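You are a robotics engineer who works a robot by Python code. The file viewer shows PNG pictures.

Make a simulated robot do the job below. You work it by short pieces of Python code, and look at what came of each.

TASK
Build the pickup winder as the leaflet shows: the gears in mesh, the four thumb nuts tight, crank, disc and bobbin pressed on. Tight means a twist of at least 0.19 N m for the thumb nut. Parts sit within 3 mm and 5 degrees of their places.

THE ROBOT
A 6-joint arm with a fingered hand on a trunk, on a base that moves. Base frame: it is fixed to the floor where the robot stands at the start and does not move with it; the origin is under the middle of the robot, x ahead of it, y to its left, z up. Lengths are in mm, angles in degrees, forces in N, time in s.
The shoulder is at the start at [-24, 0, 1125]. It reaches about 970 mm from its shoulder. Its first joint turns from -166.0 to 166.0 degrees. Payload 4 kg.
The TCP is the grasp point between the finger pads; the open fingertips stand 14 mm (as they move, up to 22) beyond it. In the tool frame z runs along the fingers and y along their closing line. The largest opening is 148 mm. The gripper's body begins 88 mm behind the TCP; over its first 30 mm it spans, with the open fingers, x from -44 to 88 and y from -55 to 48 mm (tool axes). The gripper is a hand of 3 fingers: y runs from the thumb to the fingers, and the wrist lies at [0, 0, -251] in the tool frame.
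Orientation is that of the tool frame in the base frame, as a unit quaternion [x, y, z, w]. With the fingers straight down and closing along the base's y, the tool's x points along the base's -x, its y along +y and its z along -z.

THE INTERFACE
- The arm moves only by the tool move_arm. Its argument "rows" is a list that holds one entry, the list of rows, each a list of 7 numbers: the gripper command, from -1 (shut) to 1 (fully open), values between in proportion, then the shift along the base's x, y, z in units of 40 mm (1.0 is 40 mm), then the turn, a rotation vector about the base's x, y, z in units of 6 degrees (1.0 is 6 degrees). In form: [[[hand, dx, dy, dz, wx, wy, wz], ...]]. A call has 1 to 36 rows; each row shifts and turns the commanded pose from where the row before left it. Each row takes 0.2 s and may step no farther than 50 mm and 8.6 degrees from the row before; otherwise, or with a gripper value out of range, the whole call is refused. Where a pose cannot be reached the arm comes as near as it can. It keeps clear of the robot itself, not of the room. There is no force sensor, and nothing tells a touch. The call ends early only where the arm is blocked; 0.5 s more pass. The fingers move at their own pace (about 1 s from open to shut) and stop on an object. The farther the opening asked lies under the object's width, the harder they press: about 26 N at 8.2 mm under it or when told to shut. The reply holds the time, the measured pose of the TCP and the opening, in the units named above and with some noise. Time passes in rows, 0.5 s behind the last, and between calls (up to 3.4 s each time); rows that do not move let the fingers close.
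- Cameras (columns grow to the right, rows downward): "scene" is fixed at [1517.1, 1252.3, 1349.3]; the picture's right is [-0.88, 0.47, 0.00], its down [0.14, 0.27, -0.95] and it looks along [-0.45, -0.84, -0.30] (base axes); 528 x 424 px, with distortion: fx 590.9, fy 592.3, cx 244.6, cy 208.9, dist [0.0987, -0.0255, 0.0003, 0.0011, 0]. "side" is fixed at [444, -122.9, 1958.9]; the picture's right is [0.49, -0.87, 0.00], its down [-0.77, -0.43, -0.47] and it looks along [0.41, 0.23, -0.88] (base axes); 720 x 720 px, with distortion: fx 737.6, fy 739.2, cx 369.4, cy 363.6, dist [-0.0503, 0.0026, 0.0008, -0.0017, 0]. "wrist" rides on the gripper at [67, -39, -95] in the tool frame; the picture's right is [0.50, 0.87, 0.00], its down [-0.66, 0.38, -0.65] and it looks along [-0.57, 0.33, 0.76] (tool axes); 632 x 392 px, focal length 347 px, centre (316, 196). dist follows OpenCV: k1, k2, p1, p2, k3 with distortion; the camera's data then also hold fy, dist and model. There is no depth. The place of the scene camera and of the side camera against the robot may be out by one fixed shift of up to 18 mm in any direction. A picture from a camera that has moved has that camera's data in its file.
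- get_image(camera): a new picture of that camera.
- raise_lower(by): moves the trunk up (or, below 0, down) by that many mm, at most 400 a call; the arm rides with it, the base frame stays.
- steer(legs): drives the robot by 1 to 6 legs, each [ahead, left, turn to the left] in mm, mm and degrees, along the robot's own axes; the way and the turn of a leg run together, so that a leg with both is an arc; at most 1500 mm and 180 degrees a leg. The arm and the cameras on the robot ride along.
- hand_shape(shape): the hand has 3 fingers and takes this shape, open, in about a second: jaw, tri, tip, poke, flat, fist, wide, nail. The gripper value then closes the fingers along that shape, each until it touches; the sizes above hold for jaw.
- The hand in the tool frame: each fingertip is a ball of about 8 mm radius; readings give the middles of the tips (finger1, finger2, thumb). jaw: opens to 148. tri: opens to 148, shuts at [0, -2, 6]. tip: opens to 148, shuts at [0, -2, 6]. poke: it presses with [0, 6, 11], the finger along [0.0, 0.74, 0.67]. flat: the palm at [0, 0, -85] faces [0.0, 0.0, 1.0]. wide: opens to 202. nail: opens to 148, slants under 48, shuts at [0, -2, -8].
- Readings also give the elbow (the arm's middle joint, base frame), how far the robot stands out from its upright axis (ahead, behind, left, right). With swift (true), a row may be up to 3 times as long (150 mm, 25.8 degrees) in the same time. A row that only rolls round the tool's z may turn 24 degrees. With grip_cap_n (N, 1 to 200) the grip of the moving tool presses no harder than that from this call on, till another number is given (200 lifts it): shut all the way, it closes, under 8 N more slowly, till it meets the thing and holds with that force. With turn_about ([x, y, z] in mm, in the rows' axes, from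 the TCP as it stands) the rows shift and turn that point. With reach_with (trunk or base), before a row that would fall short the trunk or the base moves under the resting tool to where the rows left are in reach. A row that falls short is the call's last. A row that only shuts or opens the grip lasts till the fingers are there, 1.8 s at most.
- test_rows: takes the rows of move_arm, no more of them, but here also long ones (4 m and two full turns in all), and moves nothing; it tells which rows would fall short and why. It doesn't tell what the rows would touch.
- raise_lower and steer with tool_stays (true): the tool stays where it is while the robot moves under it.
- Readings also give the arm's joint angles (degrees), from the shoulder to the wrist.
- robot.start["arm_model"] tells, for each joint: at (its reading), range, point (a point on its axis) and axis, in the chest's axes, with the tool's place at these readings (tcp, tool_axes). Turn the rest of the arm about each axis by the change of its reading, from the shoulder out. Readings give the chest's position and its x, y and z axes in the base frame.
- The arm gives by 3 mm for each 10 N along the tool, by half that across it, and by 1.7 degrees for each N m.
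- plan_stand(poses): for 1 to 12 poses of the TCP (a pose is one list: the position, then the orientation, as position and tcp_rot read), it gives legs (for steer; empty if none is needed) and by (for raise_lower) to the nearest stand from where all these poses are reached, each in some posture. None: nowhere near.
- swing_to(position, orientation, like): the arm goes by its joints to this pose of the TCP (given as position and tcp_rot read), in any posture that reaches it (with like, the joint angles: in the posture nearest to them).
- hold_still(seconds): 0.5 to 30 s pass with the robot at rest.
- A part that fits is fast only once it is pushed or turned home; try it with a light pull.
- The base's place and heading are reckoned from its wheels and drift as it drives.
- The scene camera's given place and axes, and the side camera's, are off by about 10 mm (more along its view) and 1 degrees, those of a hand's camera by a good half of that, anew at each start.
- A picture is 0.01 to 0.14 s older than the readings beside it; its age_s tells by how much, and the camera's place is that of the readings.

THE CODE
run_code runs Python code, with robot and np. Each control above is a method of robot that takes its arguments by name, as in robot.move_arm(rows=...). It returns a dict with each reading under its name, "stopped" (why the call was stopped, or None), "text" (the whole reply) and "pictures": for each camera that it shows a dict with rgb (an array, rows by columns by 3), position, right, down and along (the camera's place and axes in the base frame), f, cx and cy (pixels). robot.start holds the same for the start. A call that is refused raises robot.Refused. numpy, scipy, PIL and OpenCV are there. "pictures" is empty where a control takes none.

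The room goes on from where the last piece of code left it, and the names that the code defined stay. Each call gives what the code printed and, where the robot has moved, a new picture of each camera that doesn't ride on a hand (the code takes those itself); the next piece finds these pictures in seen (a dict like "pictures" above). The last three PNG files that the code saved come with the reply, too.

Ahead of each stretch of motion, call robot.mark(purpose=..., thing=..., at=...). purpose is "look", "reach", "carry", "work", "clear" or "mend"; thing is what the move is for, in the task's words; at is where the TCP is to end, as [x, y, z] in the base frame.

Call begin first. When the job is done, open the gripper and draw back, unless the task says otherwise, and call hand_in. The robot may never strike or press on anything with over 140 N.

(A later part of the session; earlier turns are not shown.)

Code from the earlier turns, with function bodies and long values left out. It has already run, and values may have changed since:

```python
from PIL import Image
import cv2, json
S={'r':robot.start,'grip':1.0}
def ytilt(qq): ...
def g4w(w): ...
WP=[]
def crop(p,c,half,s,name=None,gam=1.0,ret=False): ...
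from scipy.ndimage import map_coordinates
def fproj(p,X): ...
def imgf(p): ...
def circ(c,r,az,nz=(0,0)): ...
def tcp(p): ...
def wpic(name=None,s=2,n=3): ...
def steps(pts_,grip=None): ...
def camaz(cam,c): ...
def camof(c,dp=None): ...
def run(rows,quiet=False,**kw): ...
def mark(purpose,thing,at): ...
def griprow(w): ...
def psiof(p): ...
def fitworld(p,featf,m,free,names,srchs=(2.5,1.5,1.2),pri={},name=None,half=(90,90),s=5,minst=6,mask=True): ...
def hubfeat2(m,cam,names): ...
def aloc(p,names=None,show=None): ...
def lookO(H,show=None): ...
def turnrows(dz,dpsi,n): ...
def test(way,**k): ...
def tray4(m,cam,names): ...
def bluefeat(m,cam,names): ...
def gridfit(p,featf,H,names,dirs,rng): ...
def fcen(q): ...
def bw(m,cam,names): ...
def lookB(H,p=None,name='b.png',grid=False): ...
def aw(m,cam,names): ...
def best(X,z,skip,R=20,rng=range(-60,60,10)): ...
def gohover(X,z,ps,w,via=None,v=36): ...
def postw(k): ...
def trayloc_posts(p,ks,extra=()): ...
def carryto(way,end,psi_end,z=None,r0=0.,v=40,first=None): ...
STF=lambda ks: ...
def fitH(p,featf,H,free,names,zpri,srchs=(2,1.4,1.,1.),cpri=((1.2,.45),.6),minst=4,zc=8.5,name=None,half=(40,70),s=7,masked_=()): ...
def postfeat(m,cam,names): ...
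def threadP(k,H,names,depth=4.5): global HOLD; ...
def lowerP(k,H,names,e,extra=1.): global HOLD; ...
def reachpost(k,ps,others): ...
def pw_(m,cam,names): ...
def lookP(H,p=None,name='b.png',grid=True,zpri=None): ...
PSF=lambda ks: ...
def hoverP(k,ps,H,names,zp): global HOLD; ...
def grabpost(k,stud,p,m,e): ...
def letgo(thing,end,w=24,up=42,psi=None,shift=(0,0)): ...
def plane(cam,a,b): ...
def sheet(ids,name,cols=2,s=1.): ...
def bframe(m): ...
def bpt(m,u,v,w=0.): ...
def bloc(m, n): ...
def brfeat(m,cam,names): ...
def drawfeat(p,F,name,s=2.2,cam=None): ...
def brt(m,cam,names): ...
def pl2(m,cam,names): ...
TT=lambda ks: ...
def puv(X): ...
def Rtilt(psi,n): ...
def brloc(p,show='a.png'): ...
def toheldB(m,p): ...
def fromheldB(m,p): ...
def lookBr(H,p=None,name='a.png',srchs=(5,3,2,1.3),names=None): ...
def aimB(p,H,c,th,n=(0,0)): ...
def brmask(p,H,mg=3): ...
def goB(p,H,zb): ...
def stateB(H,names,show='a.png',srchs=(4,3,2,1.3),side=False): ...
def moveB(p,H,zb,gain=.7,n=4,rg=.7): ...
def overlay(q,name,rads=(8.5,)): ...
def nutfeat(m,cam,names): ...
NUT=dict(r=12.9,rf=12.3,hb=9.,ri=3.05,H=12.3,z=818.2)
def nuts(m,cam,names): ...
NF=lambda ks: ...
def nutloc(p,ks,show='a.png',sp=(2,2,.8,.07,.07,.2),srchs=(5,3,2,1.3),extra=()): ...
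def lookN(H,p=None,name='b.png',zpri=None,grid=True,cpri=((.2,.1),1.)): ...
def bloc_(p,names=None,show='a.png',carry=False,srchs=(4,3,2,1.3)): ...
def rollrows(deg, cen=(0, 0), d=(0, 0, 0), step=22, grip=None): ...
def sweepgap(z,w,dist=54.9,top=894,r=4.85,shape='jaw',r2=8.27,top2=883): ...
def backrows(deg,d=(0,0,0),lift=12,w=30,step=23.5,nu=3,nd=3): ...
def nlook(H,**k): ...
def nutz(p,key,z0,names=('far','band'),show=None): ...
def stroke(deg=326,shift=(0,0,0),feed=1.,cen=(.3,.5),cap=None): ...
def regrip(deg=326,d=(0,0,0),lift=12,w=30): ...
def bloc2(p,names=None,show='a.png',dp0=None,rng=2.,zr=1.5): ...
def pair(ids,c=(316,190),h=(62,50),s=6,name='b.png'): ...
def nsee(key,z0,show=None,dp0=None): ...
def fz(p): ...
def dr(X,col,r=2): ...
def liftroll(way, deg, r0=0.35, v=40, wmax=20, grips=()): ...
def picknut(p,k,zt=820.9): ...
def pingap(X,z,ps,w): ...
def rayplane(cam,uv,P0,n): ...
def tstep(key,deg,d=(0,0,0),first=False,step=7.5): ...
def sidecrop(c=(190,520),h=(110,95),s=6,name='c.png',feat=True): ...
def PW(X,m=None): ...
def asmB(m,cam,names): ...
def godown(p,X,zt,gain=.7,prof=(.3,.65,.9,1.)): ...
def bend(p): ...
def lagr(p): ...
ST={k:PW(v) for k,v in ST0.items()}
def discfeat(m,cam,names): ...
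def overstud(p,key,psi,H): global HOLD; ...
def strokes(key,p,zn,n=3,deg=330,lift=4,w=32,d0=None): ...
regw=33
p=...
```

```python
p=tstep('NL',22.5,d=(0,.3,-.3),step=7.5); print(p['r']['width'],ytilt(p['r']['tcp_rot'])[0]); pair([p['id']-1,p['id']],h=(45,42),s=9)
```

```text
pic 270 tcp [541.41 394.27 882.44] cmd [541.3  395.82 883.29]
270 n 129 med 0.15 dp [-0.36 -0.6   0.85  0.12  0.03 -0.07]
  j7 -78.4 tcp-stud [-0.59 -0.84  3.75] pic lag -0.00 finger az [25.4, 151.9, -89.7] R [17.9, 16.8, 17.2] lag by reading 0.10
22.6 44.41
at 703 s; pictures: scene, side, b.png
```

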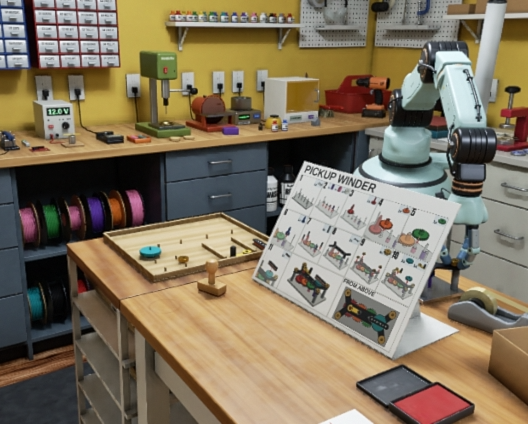

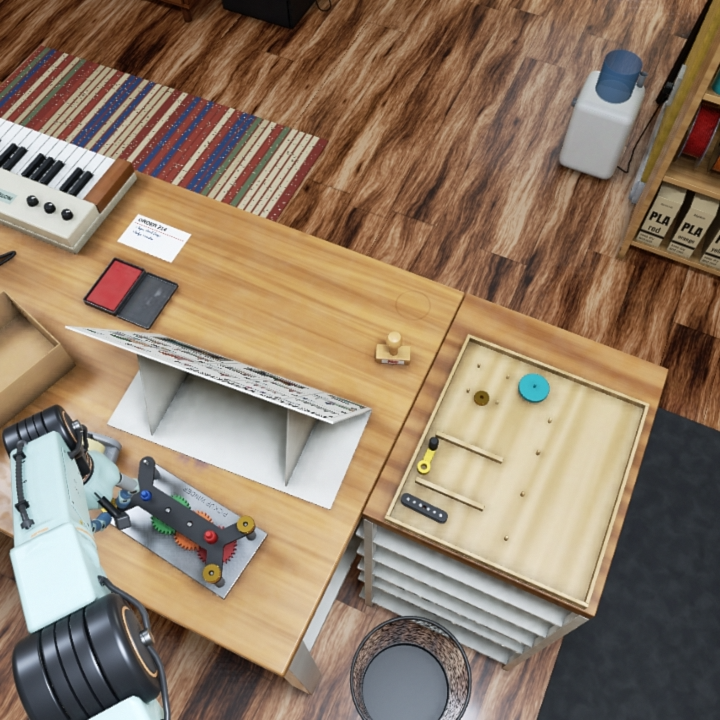

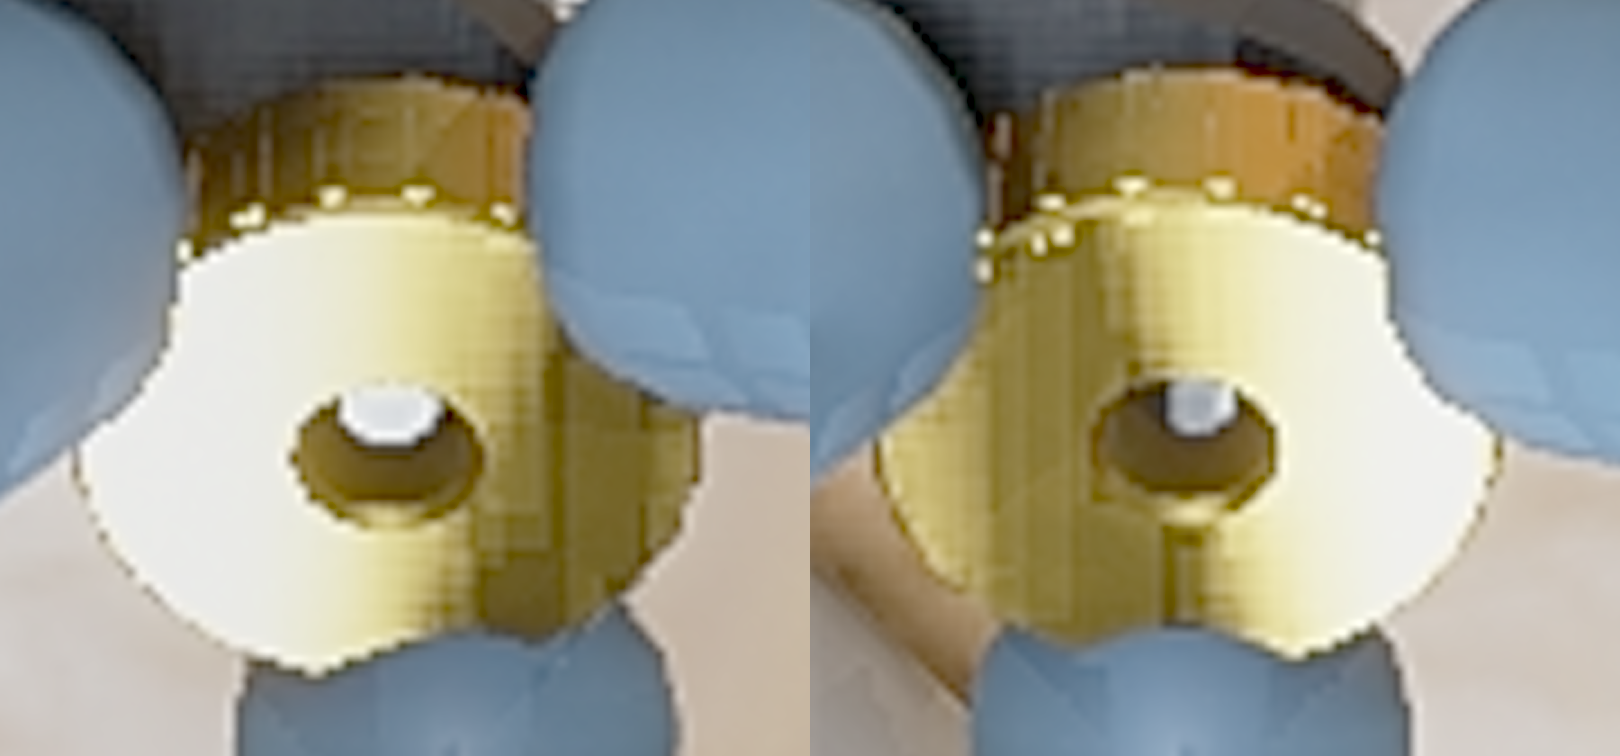

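```python
ids=[p['id']]
for deg,d in ((52.5,(.3,.3,-.7)),(37.5,(0,0,-.2)),(22.5,(0,0,0))):
    p=tstep('NL',deg,d=d,step=7.5 if deg<40 else 13.2); ids.append(p['id']); print(p['r']['width'],ytilt(p['r']['tcp_rot'])[0])
    if lagr(p)>.45 or bend(p)>10 or min(np.hypot(f[0],f[1]) for f in p['r']['fingertips'])<15.5: break
pair(ids,h=(45,42),s=9)
```

```text
pic 271 tcp [540.59 393.62 881.19] cmd [541.34 396.31 882.59]
271 n 166 med 0.18 dp [-0.77 -0.32  1.11  0.02  0.02 -0.16]
  j7 -26.1 tcp-stud [-1.81 -1.58  2.59] pic lag -0.06 finger az [37.4, 179.4, -93.8] R [17.6, 17.8, 16.7] lag by reading 0.05
23.3 -8.14
pic 272 tcp [540.26 392.75 882.31] cmd [541.3  396.53 882.39]
272 n 156 med 0.26 dp [-0.63  0.4   0.88  0.18  0.09 -0.02]
  j7 11.5 tcp-stud [-2.26 -1.28  3.29] pic lag -0.23 finger az [23.5, 147.4, -89.7] R [19.1, 18.8, 16.5] lag by reading -0.21
23.2 -45.9
pic 273 tcp [540.17 395.32 881.52] cmd [541.35 396.67 882.39]
273 n 200 med 0.16 dp [-0.78  1.38  1.12  0.15  0.   -0.16]
  j7 34.1 tcp-stud [-2.53  2.05  2.79] pic lag -0.15 finger az [50.3, 152.8, -90.0] R [15.2, 17.3, 13.6] lag by reading -0.05
22.4 -68.24
at 707 s; pictures: scene, side, b.png
```

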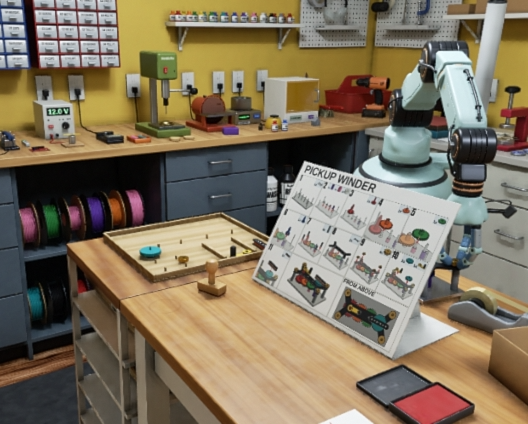

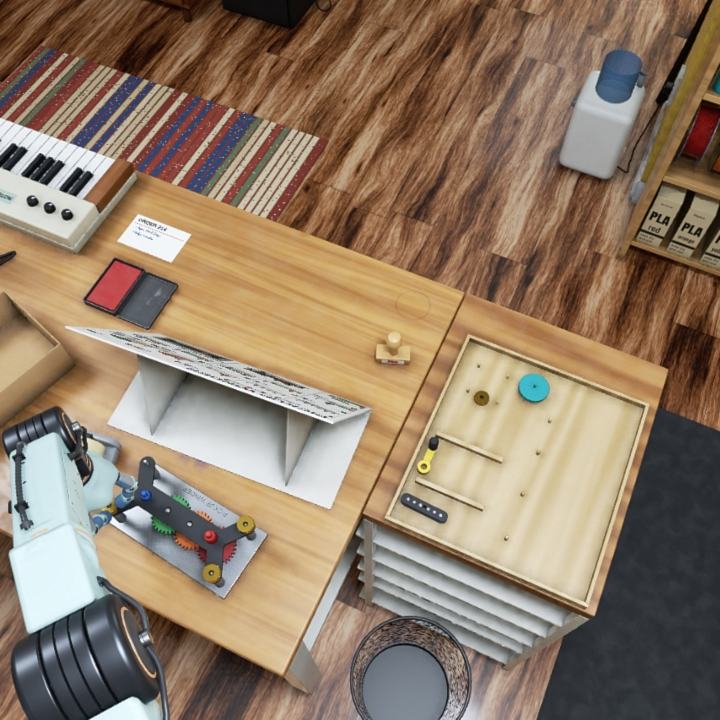

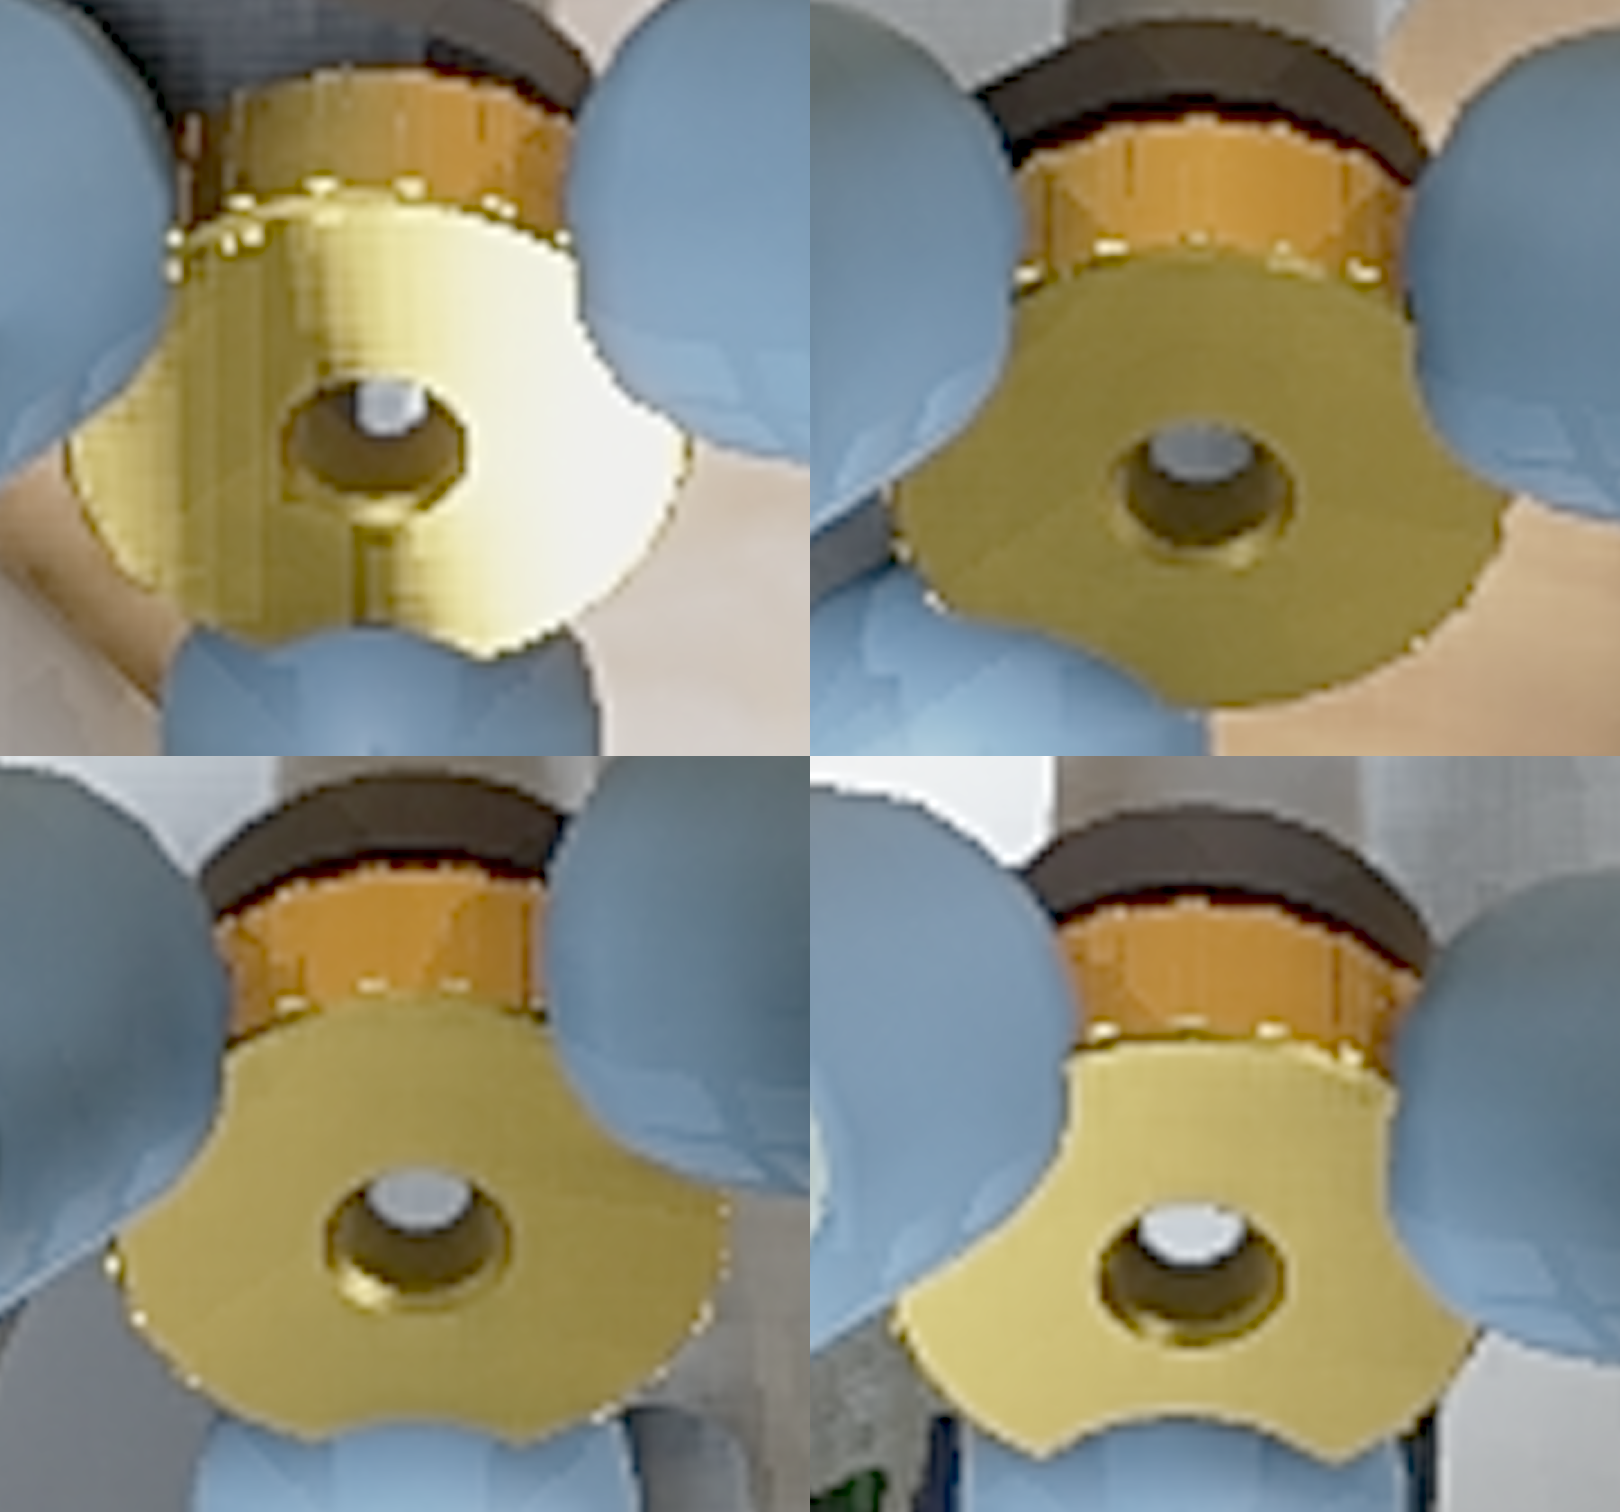

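```python
def holefit(i,key,z=879.9):
    # centre of the nut from its hole (camera pose as fitted), at a fixed height
    p=WP[i]; m=dict(NUT,x=ST[key][0],y=ST[key][1],z=z,tx=0.,ty=0.,ba=25); cam=camof(i); imgf(p)
    m=fitworld(p,nutfeat,m,['x','y'],['hole','near','farh'],srchs=(3,2,1.2),pri=dict(x=2,y=2),minst=4,mask=False); return m,cam
def unwrap(i,m,cam,a0=None,s=8):
    az,_=camaz(cam,np.array([m['x'],m['y'],m['z']])); a=np.arange(-50,50.01,.125)+az; rows=[]
    prof=[(r,0) for r in np.arange(11.5,13.0,.1)]+[(13.0,-h) for h in np.arange(0,9.5,.15)]
    for r,h in prof:
        X=np.c_[m['x']+r*np.cos(np.radians(a)),m['y']+r*np.sin(np.radians(a)),np.full(len(a),m['z']+h)]; u=fproj(cam,X)
        rows.append(np.stack([map_coordinates(WP[i]['f32'][...,c],[u[:,1],u[:,0]],order=3) for c in range(3)],-1))
    im=(255*(np.clip(np.array(rows),0,255)/255)**.55).astype(np.uint8).copy()
    for g in np.arange(np.ceil(a[0]/15)*15,a[-1],15): x=int((g-a[0])/.125); im[:8,x-1:x+1]=(255,0,0); im[-8:,x-1:x+1]=(255,0,0)
    cv2.putText(im,str(i),(2,20),0,.6,(255,255,255),2); return im
ims=[]
for i in range(261,274):
    m,cam=holefit(i,'NL',z={261:883,262:882,263:881}.get(i,880.)); ims.append(unwrap(i,m,cam))
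im=np.vstack([np.pad(a,((0,4),(0,0),(0,0))) for a in ims]); Image.fromarray(cv2.resize(im,None,fx=1.5,fy=1.3)).save('a.png')
sidecrop();
```

```text
fit {'x': 542.15, 'y': 394.05} n 27 med 0.31
fit {'x': 542.04, 'y': 394.14} n 30 med 0.43
fit {'x': 542.25, 'y': 393.85} n 30 med 0.31
fit {'x': 542.23, 'y': 393.67} n 26 med 0.28
fit {'x': 542.14, 'y': 394.19} n 21 med 0.26
fit {'x': 542.31, 'y': 394.11} n 30 med 0.33
fit {'x': 541.96, 'y': 393.66} n 33 med 0.35
fit {'x': 541.86, 'y': 393.76} n 32 med 0.39
fit {'x': 541.83, 'y': 394.5} n 37 med 0.24
fit {'x': 541.81, 'y': 394.55} n 32 med 0.15
fit {'x': 541.45, 'y': 394.41} n 29 med 0.31
fit {'x': 542.28, 'y': 393.95} n 31 med 0.38
fit {'x': 542.33, 'y': 394.06} n 35 med 0.26
at 707 s; pictures: a.png, c.png
```

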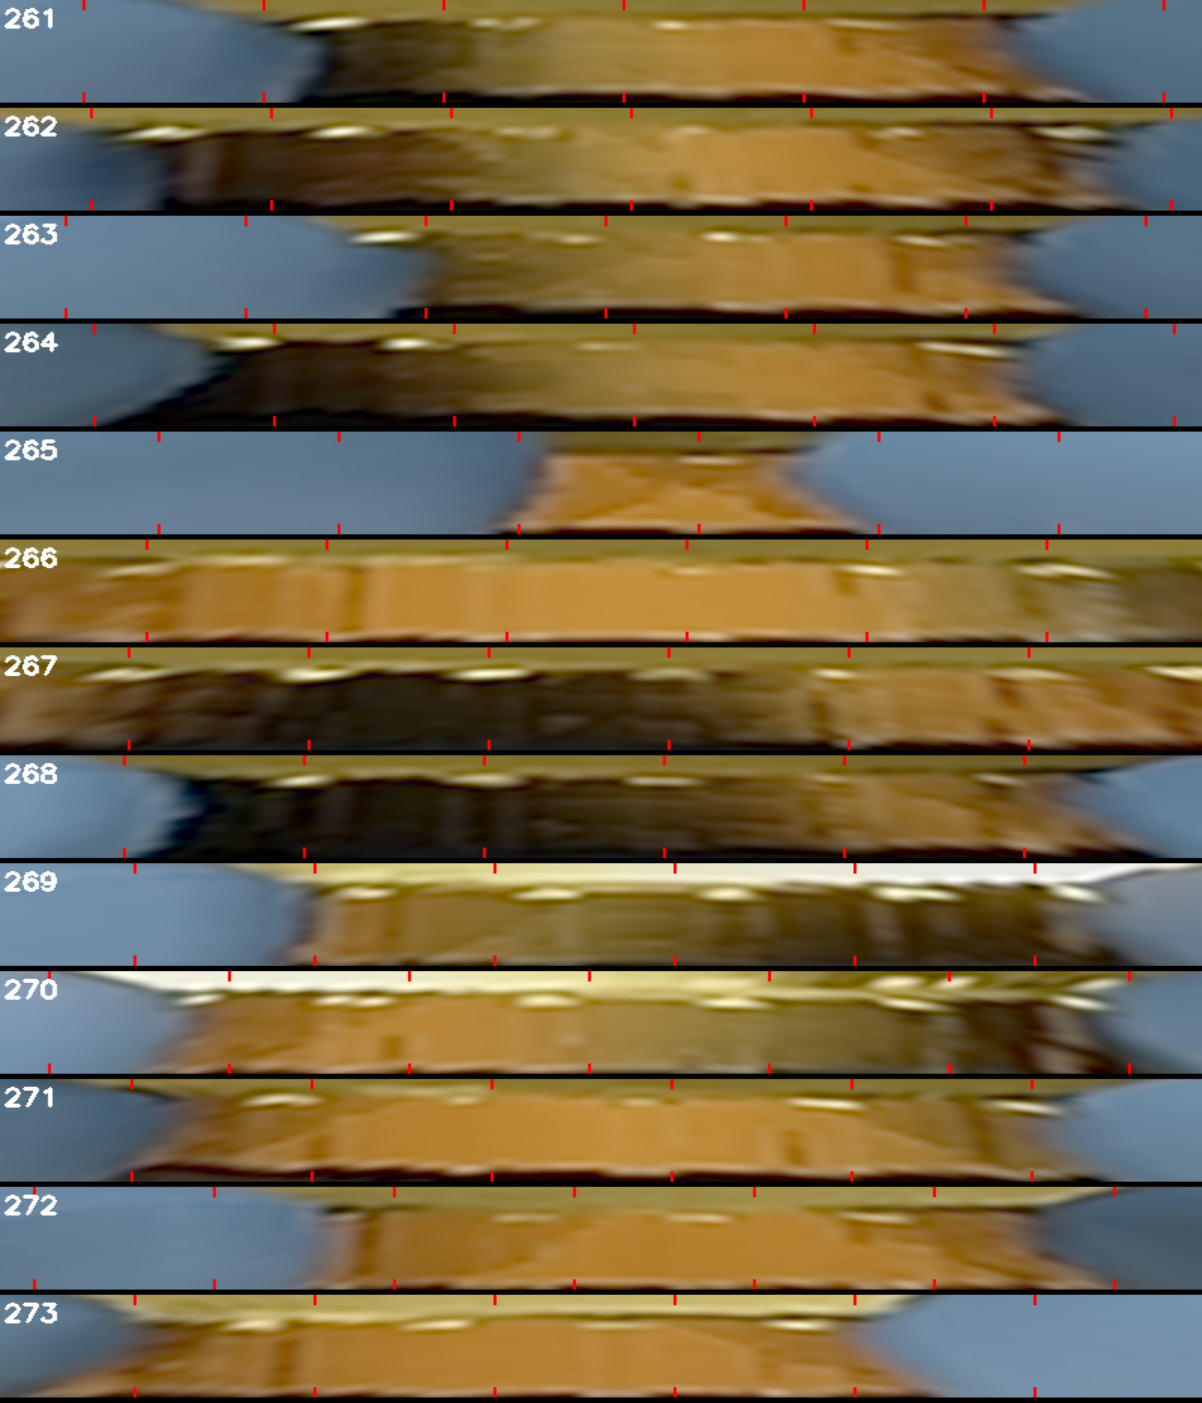

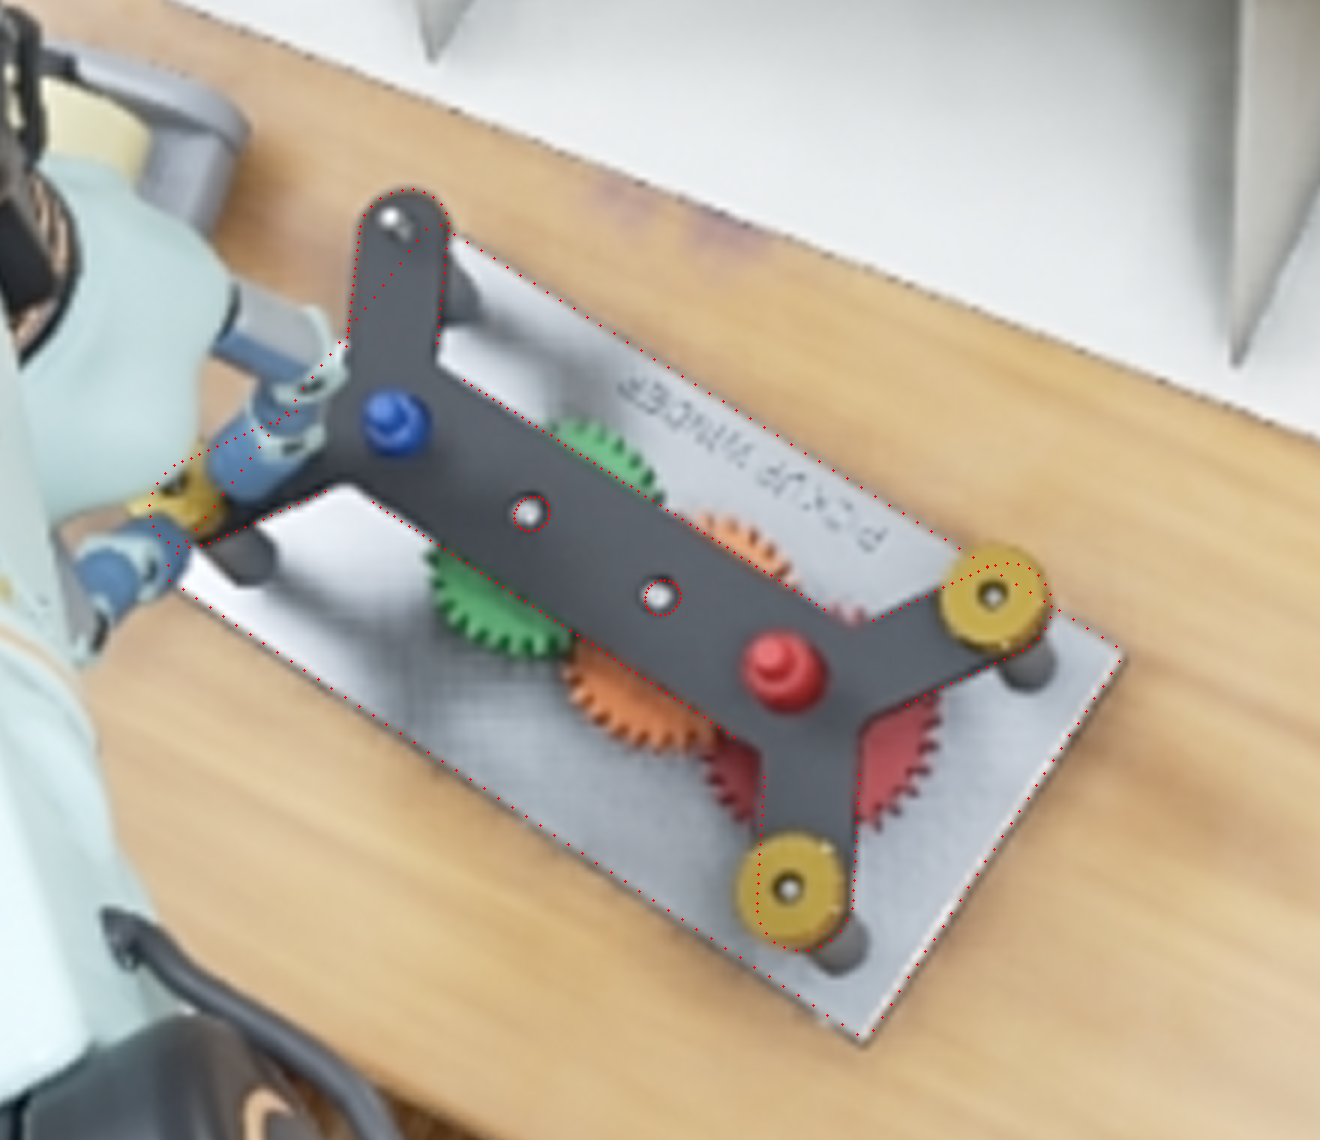

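```python
def plag(p): return (psiof(p)-ytilt(S['cR'].as_quat())[0]+180)%360-180
ids=[p['id']]
for k in range(3):
    p=tstep('NL',6,step=6); ids.append(p['id']); print('   w',p['r']['width'],'yaw',ytilt(p['r']['tcp_rot'])[0],'pos',p['r']['position'])
    if (lagr(p)+plag(p))/2>.45 or bend(p)>12 or min(np.hypot(f[0],f[1]) for f in p['r']['fingertips'])<12.5: break
pair(ids,h=(45,42),s=9)
```

```text
pic 274 tcp [541.04 394.72 881.16] cmd [541.37 396.7  882.39]
274 n 267 med 0.16 dp [-0.92  0.8   2.02  0.25  0.01  0.04]
  j7 39.8 tcp-stud [-1.63  1.27  3.2 ] pic lag 0.12 finger az [40.1, 146.3, -90.0] R [16.6, 16.6, 15.1] lag by reading 0.04
   w 22.3 yaw -74.15 pos [589.3, 379.6, 881.3]
pic 275 tcp [540.34 394.83 881.12] cmd [541.4  396.73 882.39]
275 n 257 med 0.16 dp [-0.27  0.74  1.76  0.22 -0.03  0.01]
  j7 45.6 tcp-stud [-1.64  1.26  2.95] pic lag 0.30 finger az [34.2, 142.9, -90.0] R [16.2, 16.6, 15.1] lag by reading 0.33
   w 22.2 yaw -79.86 pos [589.1, 379.5, 881.2]
pic 276 tcp [541.02 396.05 881.71] cmd [541.42 396.75 882.39]
276 n 234 med 0.14 dp [-0.22  0.89  1.37  0.21  0.03 -0.02]
  j7 51.8 tcp-stud [-1.03  2.59  3.1 ] pic lag 0.01 finger az [28.9, 139.1, -90.0] R [15.1, 16.8, 15.1] lag by reading -0.00
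   w 21.7 yaw -86.19 pos [590.5, 380.6, 882.9]
at 708 s; pictures: scene, side, b.png
```

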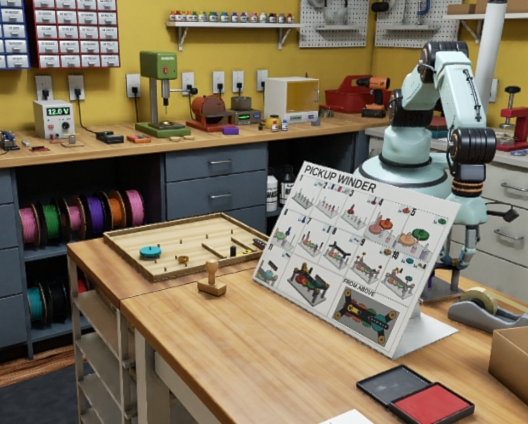

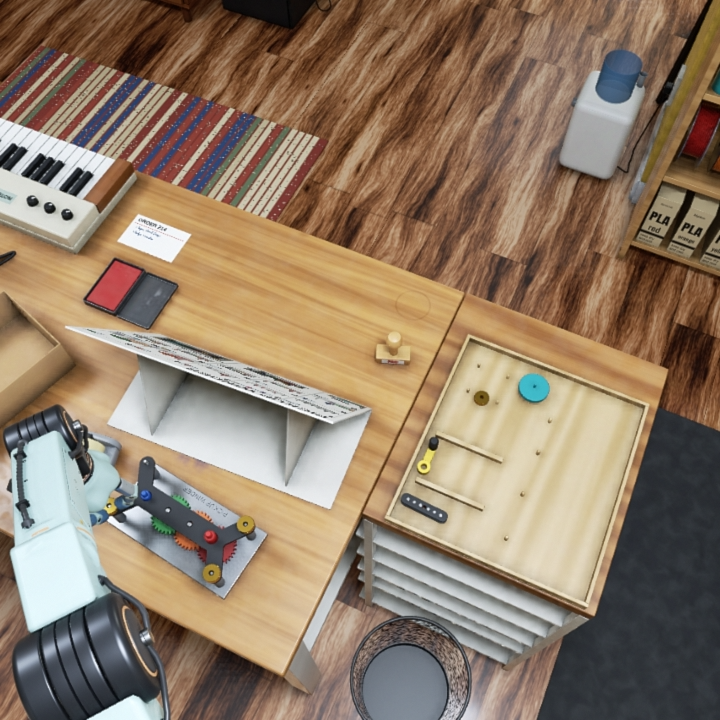

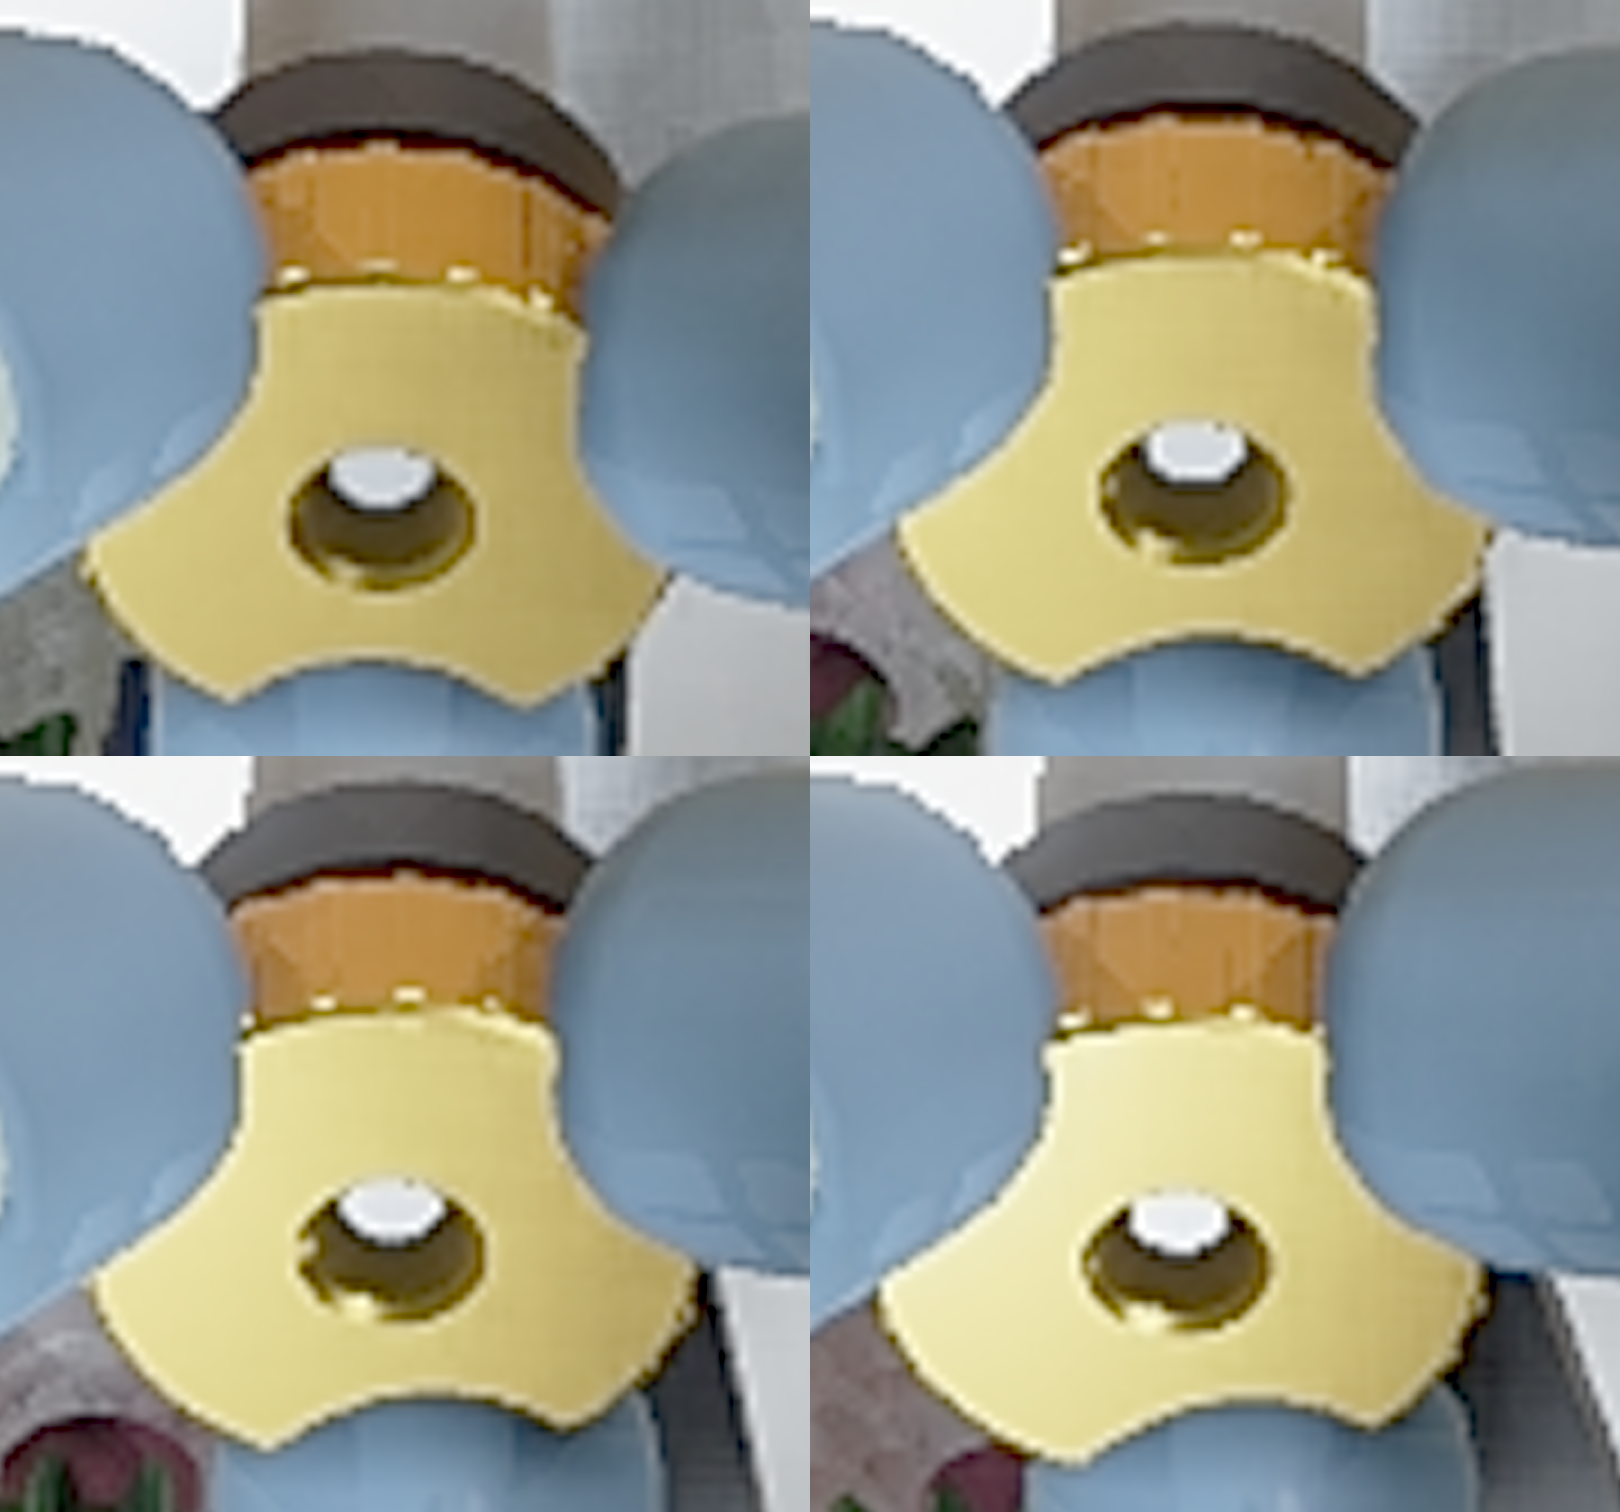

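```python
y0=(ytilt(p['r']['tcp_rot'])[0],p['r']['joint angles'][-1],plag(p))
run(griprow(30)); p,zn=nsee('NL',879.9); fz(p); print('before',y0,'after',(ytilt(p['r']['tcp_rot'])[0],p['r']['joint angles'][-1],plag(p))); pair([276,p['id']],h=(45,42),s=9)
m,cam=holefit(p['id'],'NL',879.9); print('tcp-nut',tcp(p)[0]-[m['x'],m['y'],879.9])
```

```text
t 709.2 pos [590.4, 380.0, 883.3] yaw/tilt [-86.35  -0.08   0.08] w 28.4 j [-3.3, 52.3, 0.0, 61.5, -0.5, 58.7, 51.9] base [229.1, -140.5, 52.2]  
pic 277 tcp [541.59 394.66 881.9 ] cmd [541.42 396.75 882.39]
277 n 261 med 0.17 dp [-1.06  1.2   1.24  0.27  0.03 -0.02]
fit {'x': 541.62, 'y': 394.6, 'z': 881.03} n 28 med 0.18
nut top 881.03 tcp-stud [-1.34  1.57  1.74] offs [-1.06 -0.52  0.38] psi lag -0.14 cmd psi -83.0 [[17.4, 9.0, 4.0], [-15.6, 12.3, 5.2], [-0.5, -18.9, 4.4]]
finger az [27.3, 141.7, -91.5] R [19.6, 19.9, 18.9] lag by reading -0.16
before (np.float64(-86.19), 51.8, np.float64(0.007686483470308758)) after (np.float64(-86.35), 51.9, np.float64(-0.14461490657043896))
fit {'x': 542.21, 'y': 393.65} n 35 med 0.20
tcp-nut [-1.85  2.58  2.88]
at 709 s; pictures: scene, side, a.png, b.png
```

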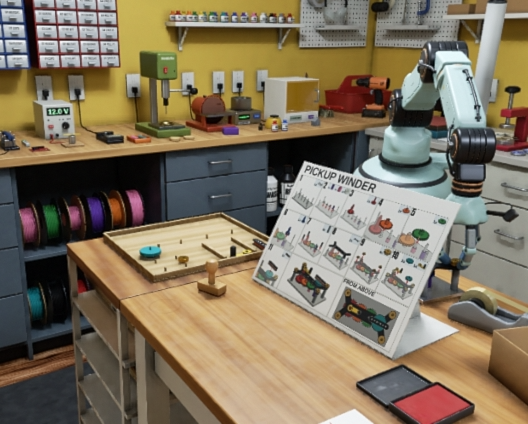

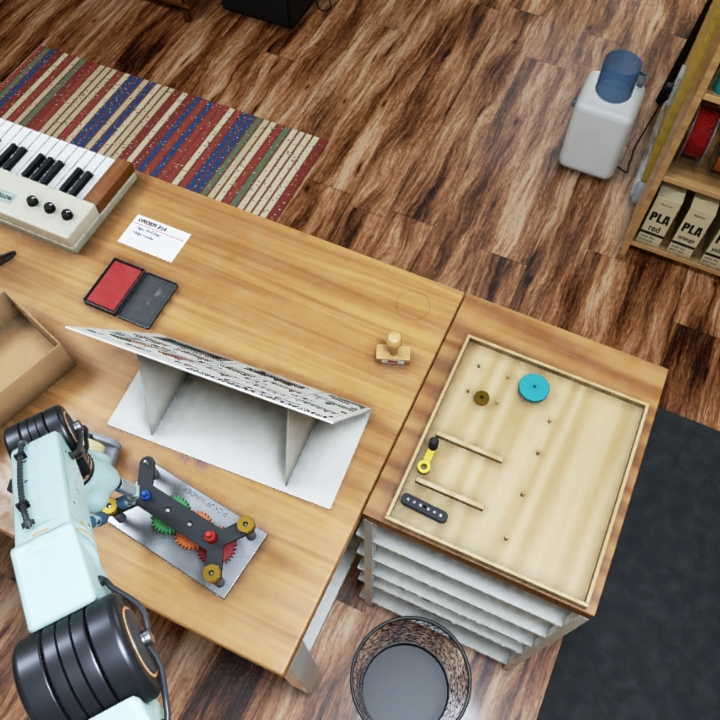

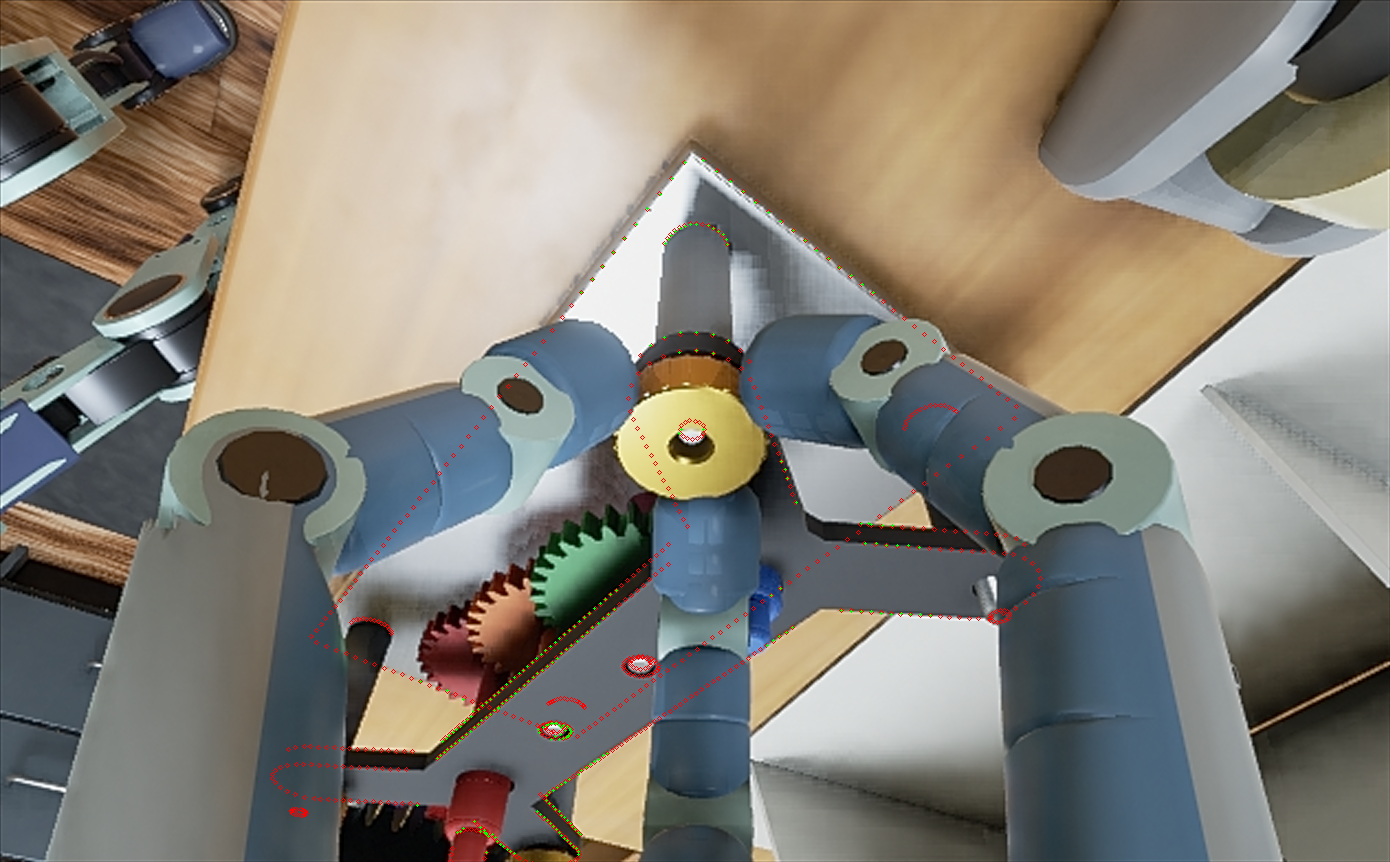

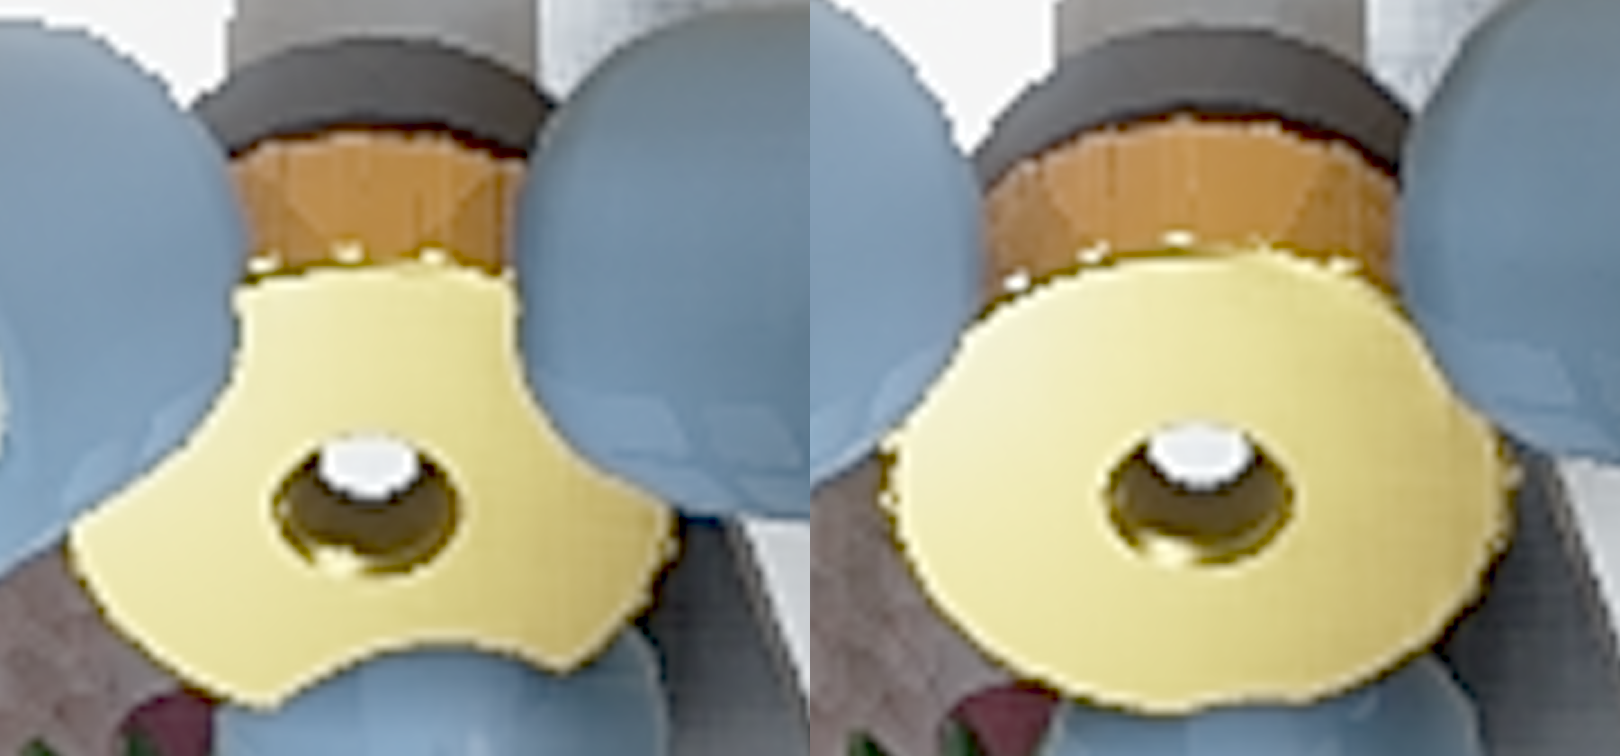

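```python
import io,contextlib
def quiet(f,*a,**k):
    with contextlib.redirect_stdout(io.StringIO()): return f(*a,**k)
def hole2(i,c,z=879.9):
    p=WP[i]; m=dict(NUT,x=c[0],y=c[1],z=z,tx=0.,ty=0.,ba=25); cam=camof(i); imgf(p)
    m=quiet(fitworld,p,nutfeat,m,['x','y'],['hole','near','farh'],srchs=(4,2.5,1.5,1.2),pri=dict(x=2,y=2),minst=4,mask=False); return m,cam
def multi(ids,c):
    A=[];b=[]
    for i in ids:
        m,cam=hole2(i,c); X=np.array([m['x'],m['y'],m['z']]); d=X-cam['position']; d/=np.linalg.norm(d); P=np.eye(3)-np.outer(d,d); A.append(P); b.append(P@X)
    X=np.linalg.lstsq(np.vstack(A),np.hstack(b),rcond=None)[0]; print(ids,X.round(2),'rms',np.std(np.vstack(A)@X-np.hstack(b)).round(2)); return X
multi([266,267,268,269,270,271,272,273,274,275,276,277],ST['NL']); multi([269,270,271,272,273,274,275,276,277],ST['NL'])
t=tcp(WP[241])[0]; print(t); multi([237,238,239,240,241],t); multi([246,247,248,249,252],ST['FR'])
ims=[]
for i,c in ((220,tcp(WP[220])[0]),(241,t),(252,ST['FR']),(246,ST['FR']),(266,ST['NL']),(271,ST['NL']),(272,ST['NL']),(277,ST['NL'])):
    m,cam=hole2(i,c); X=np.array([m['x'],m['y'],m['z']]); u=fproj(cam,X); d=X-cam['position']
    im,M=crop(WP[i],u,(14,14),14,gam=.6,ret=True); im=im.copy()
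    for r,z,col in ((3.85,m['z']-.4,(255,0,0)),(2.3,m['z']-3.6,(0,255,255))):
        for a in fproj(cam,circ(np.array([X[0],X[1],z]),r,np.arange(0,360,15.)))@M[:,:2].T+M[:,2]: cv2.circle(im,(int(a[0]),int(a[1])),1,col,-1)
    cv2.putText(im,'%d %.1f'%(i,np.degrees(np.arctan2(np.hypot(*d[:2]),-d[2]))),(4,24),0,.8,(255,255,255),2); ims.append(im)
Image.fromarray(np.vstack([np.hstack(ims[:4]),np.hstack(ims[4:])])).save('a.png')
```

```text
[266, 267, 268, 269, 270, 271, 272, 273, 274, 275, 276, 277] [541.92 394.04 880.28] rms 0.17
[269, 270, 271, 272, 273, 274, 275, 276, 277] [541.8  394.19 880.46] rms 0.14
[644.92 199.78 881.34]
[237, 238, 239, 240, 241] [644.33 199.69 880.06] rms 0.1
[246, 247, 248, 249, 252] [622.29 196.83 879.76] rms 0.08
at 709 s; pictures: a.png
```

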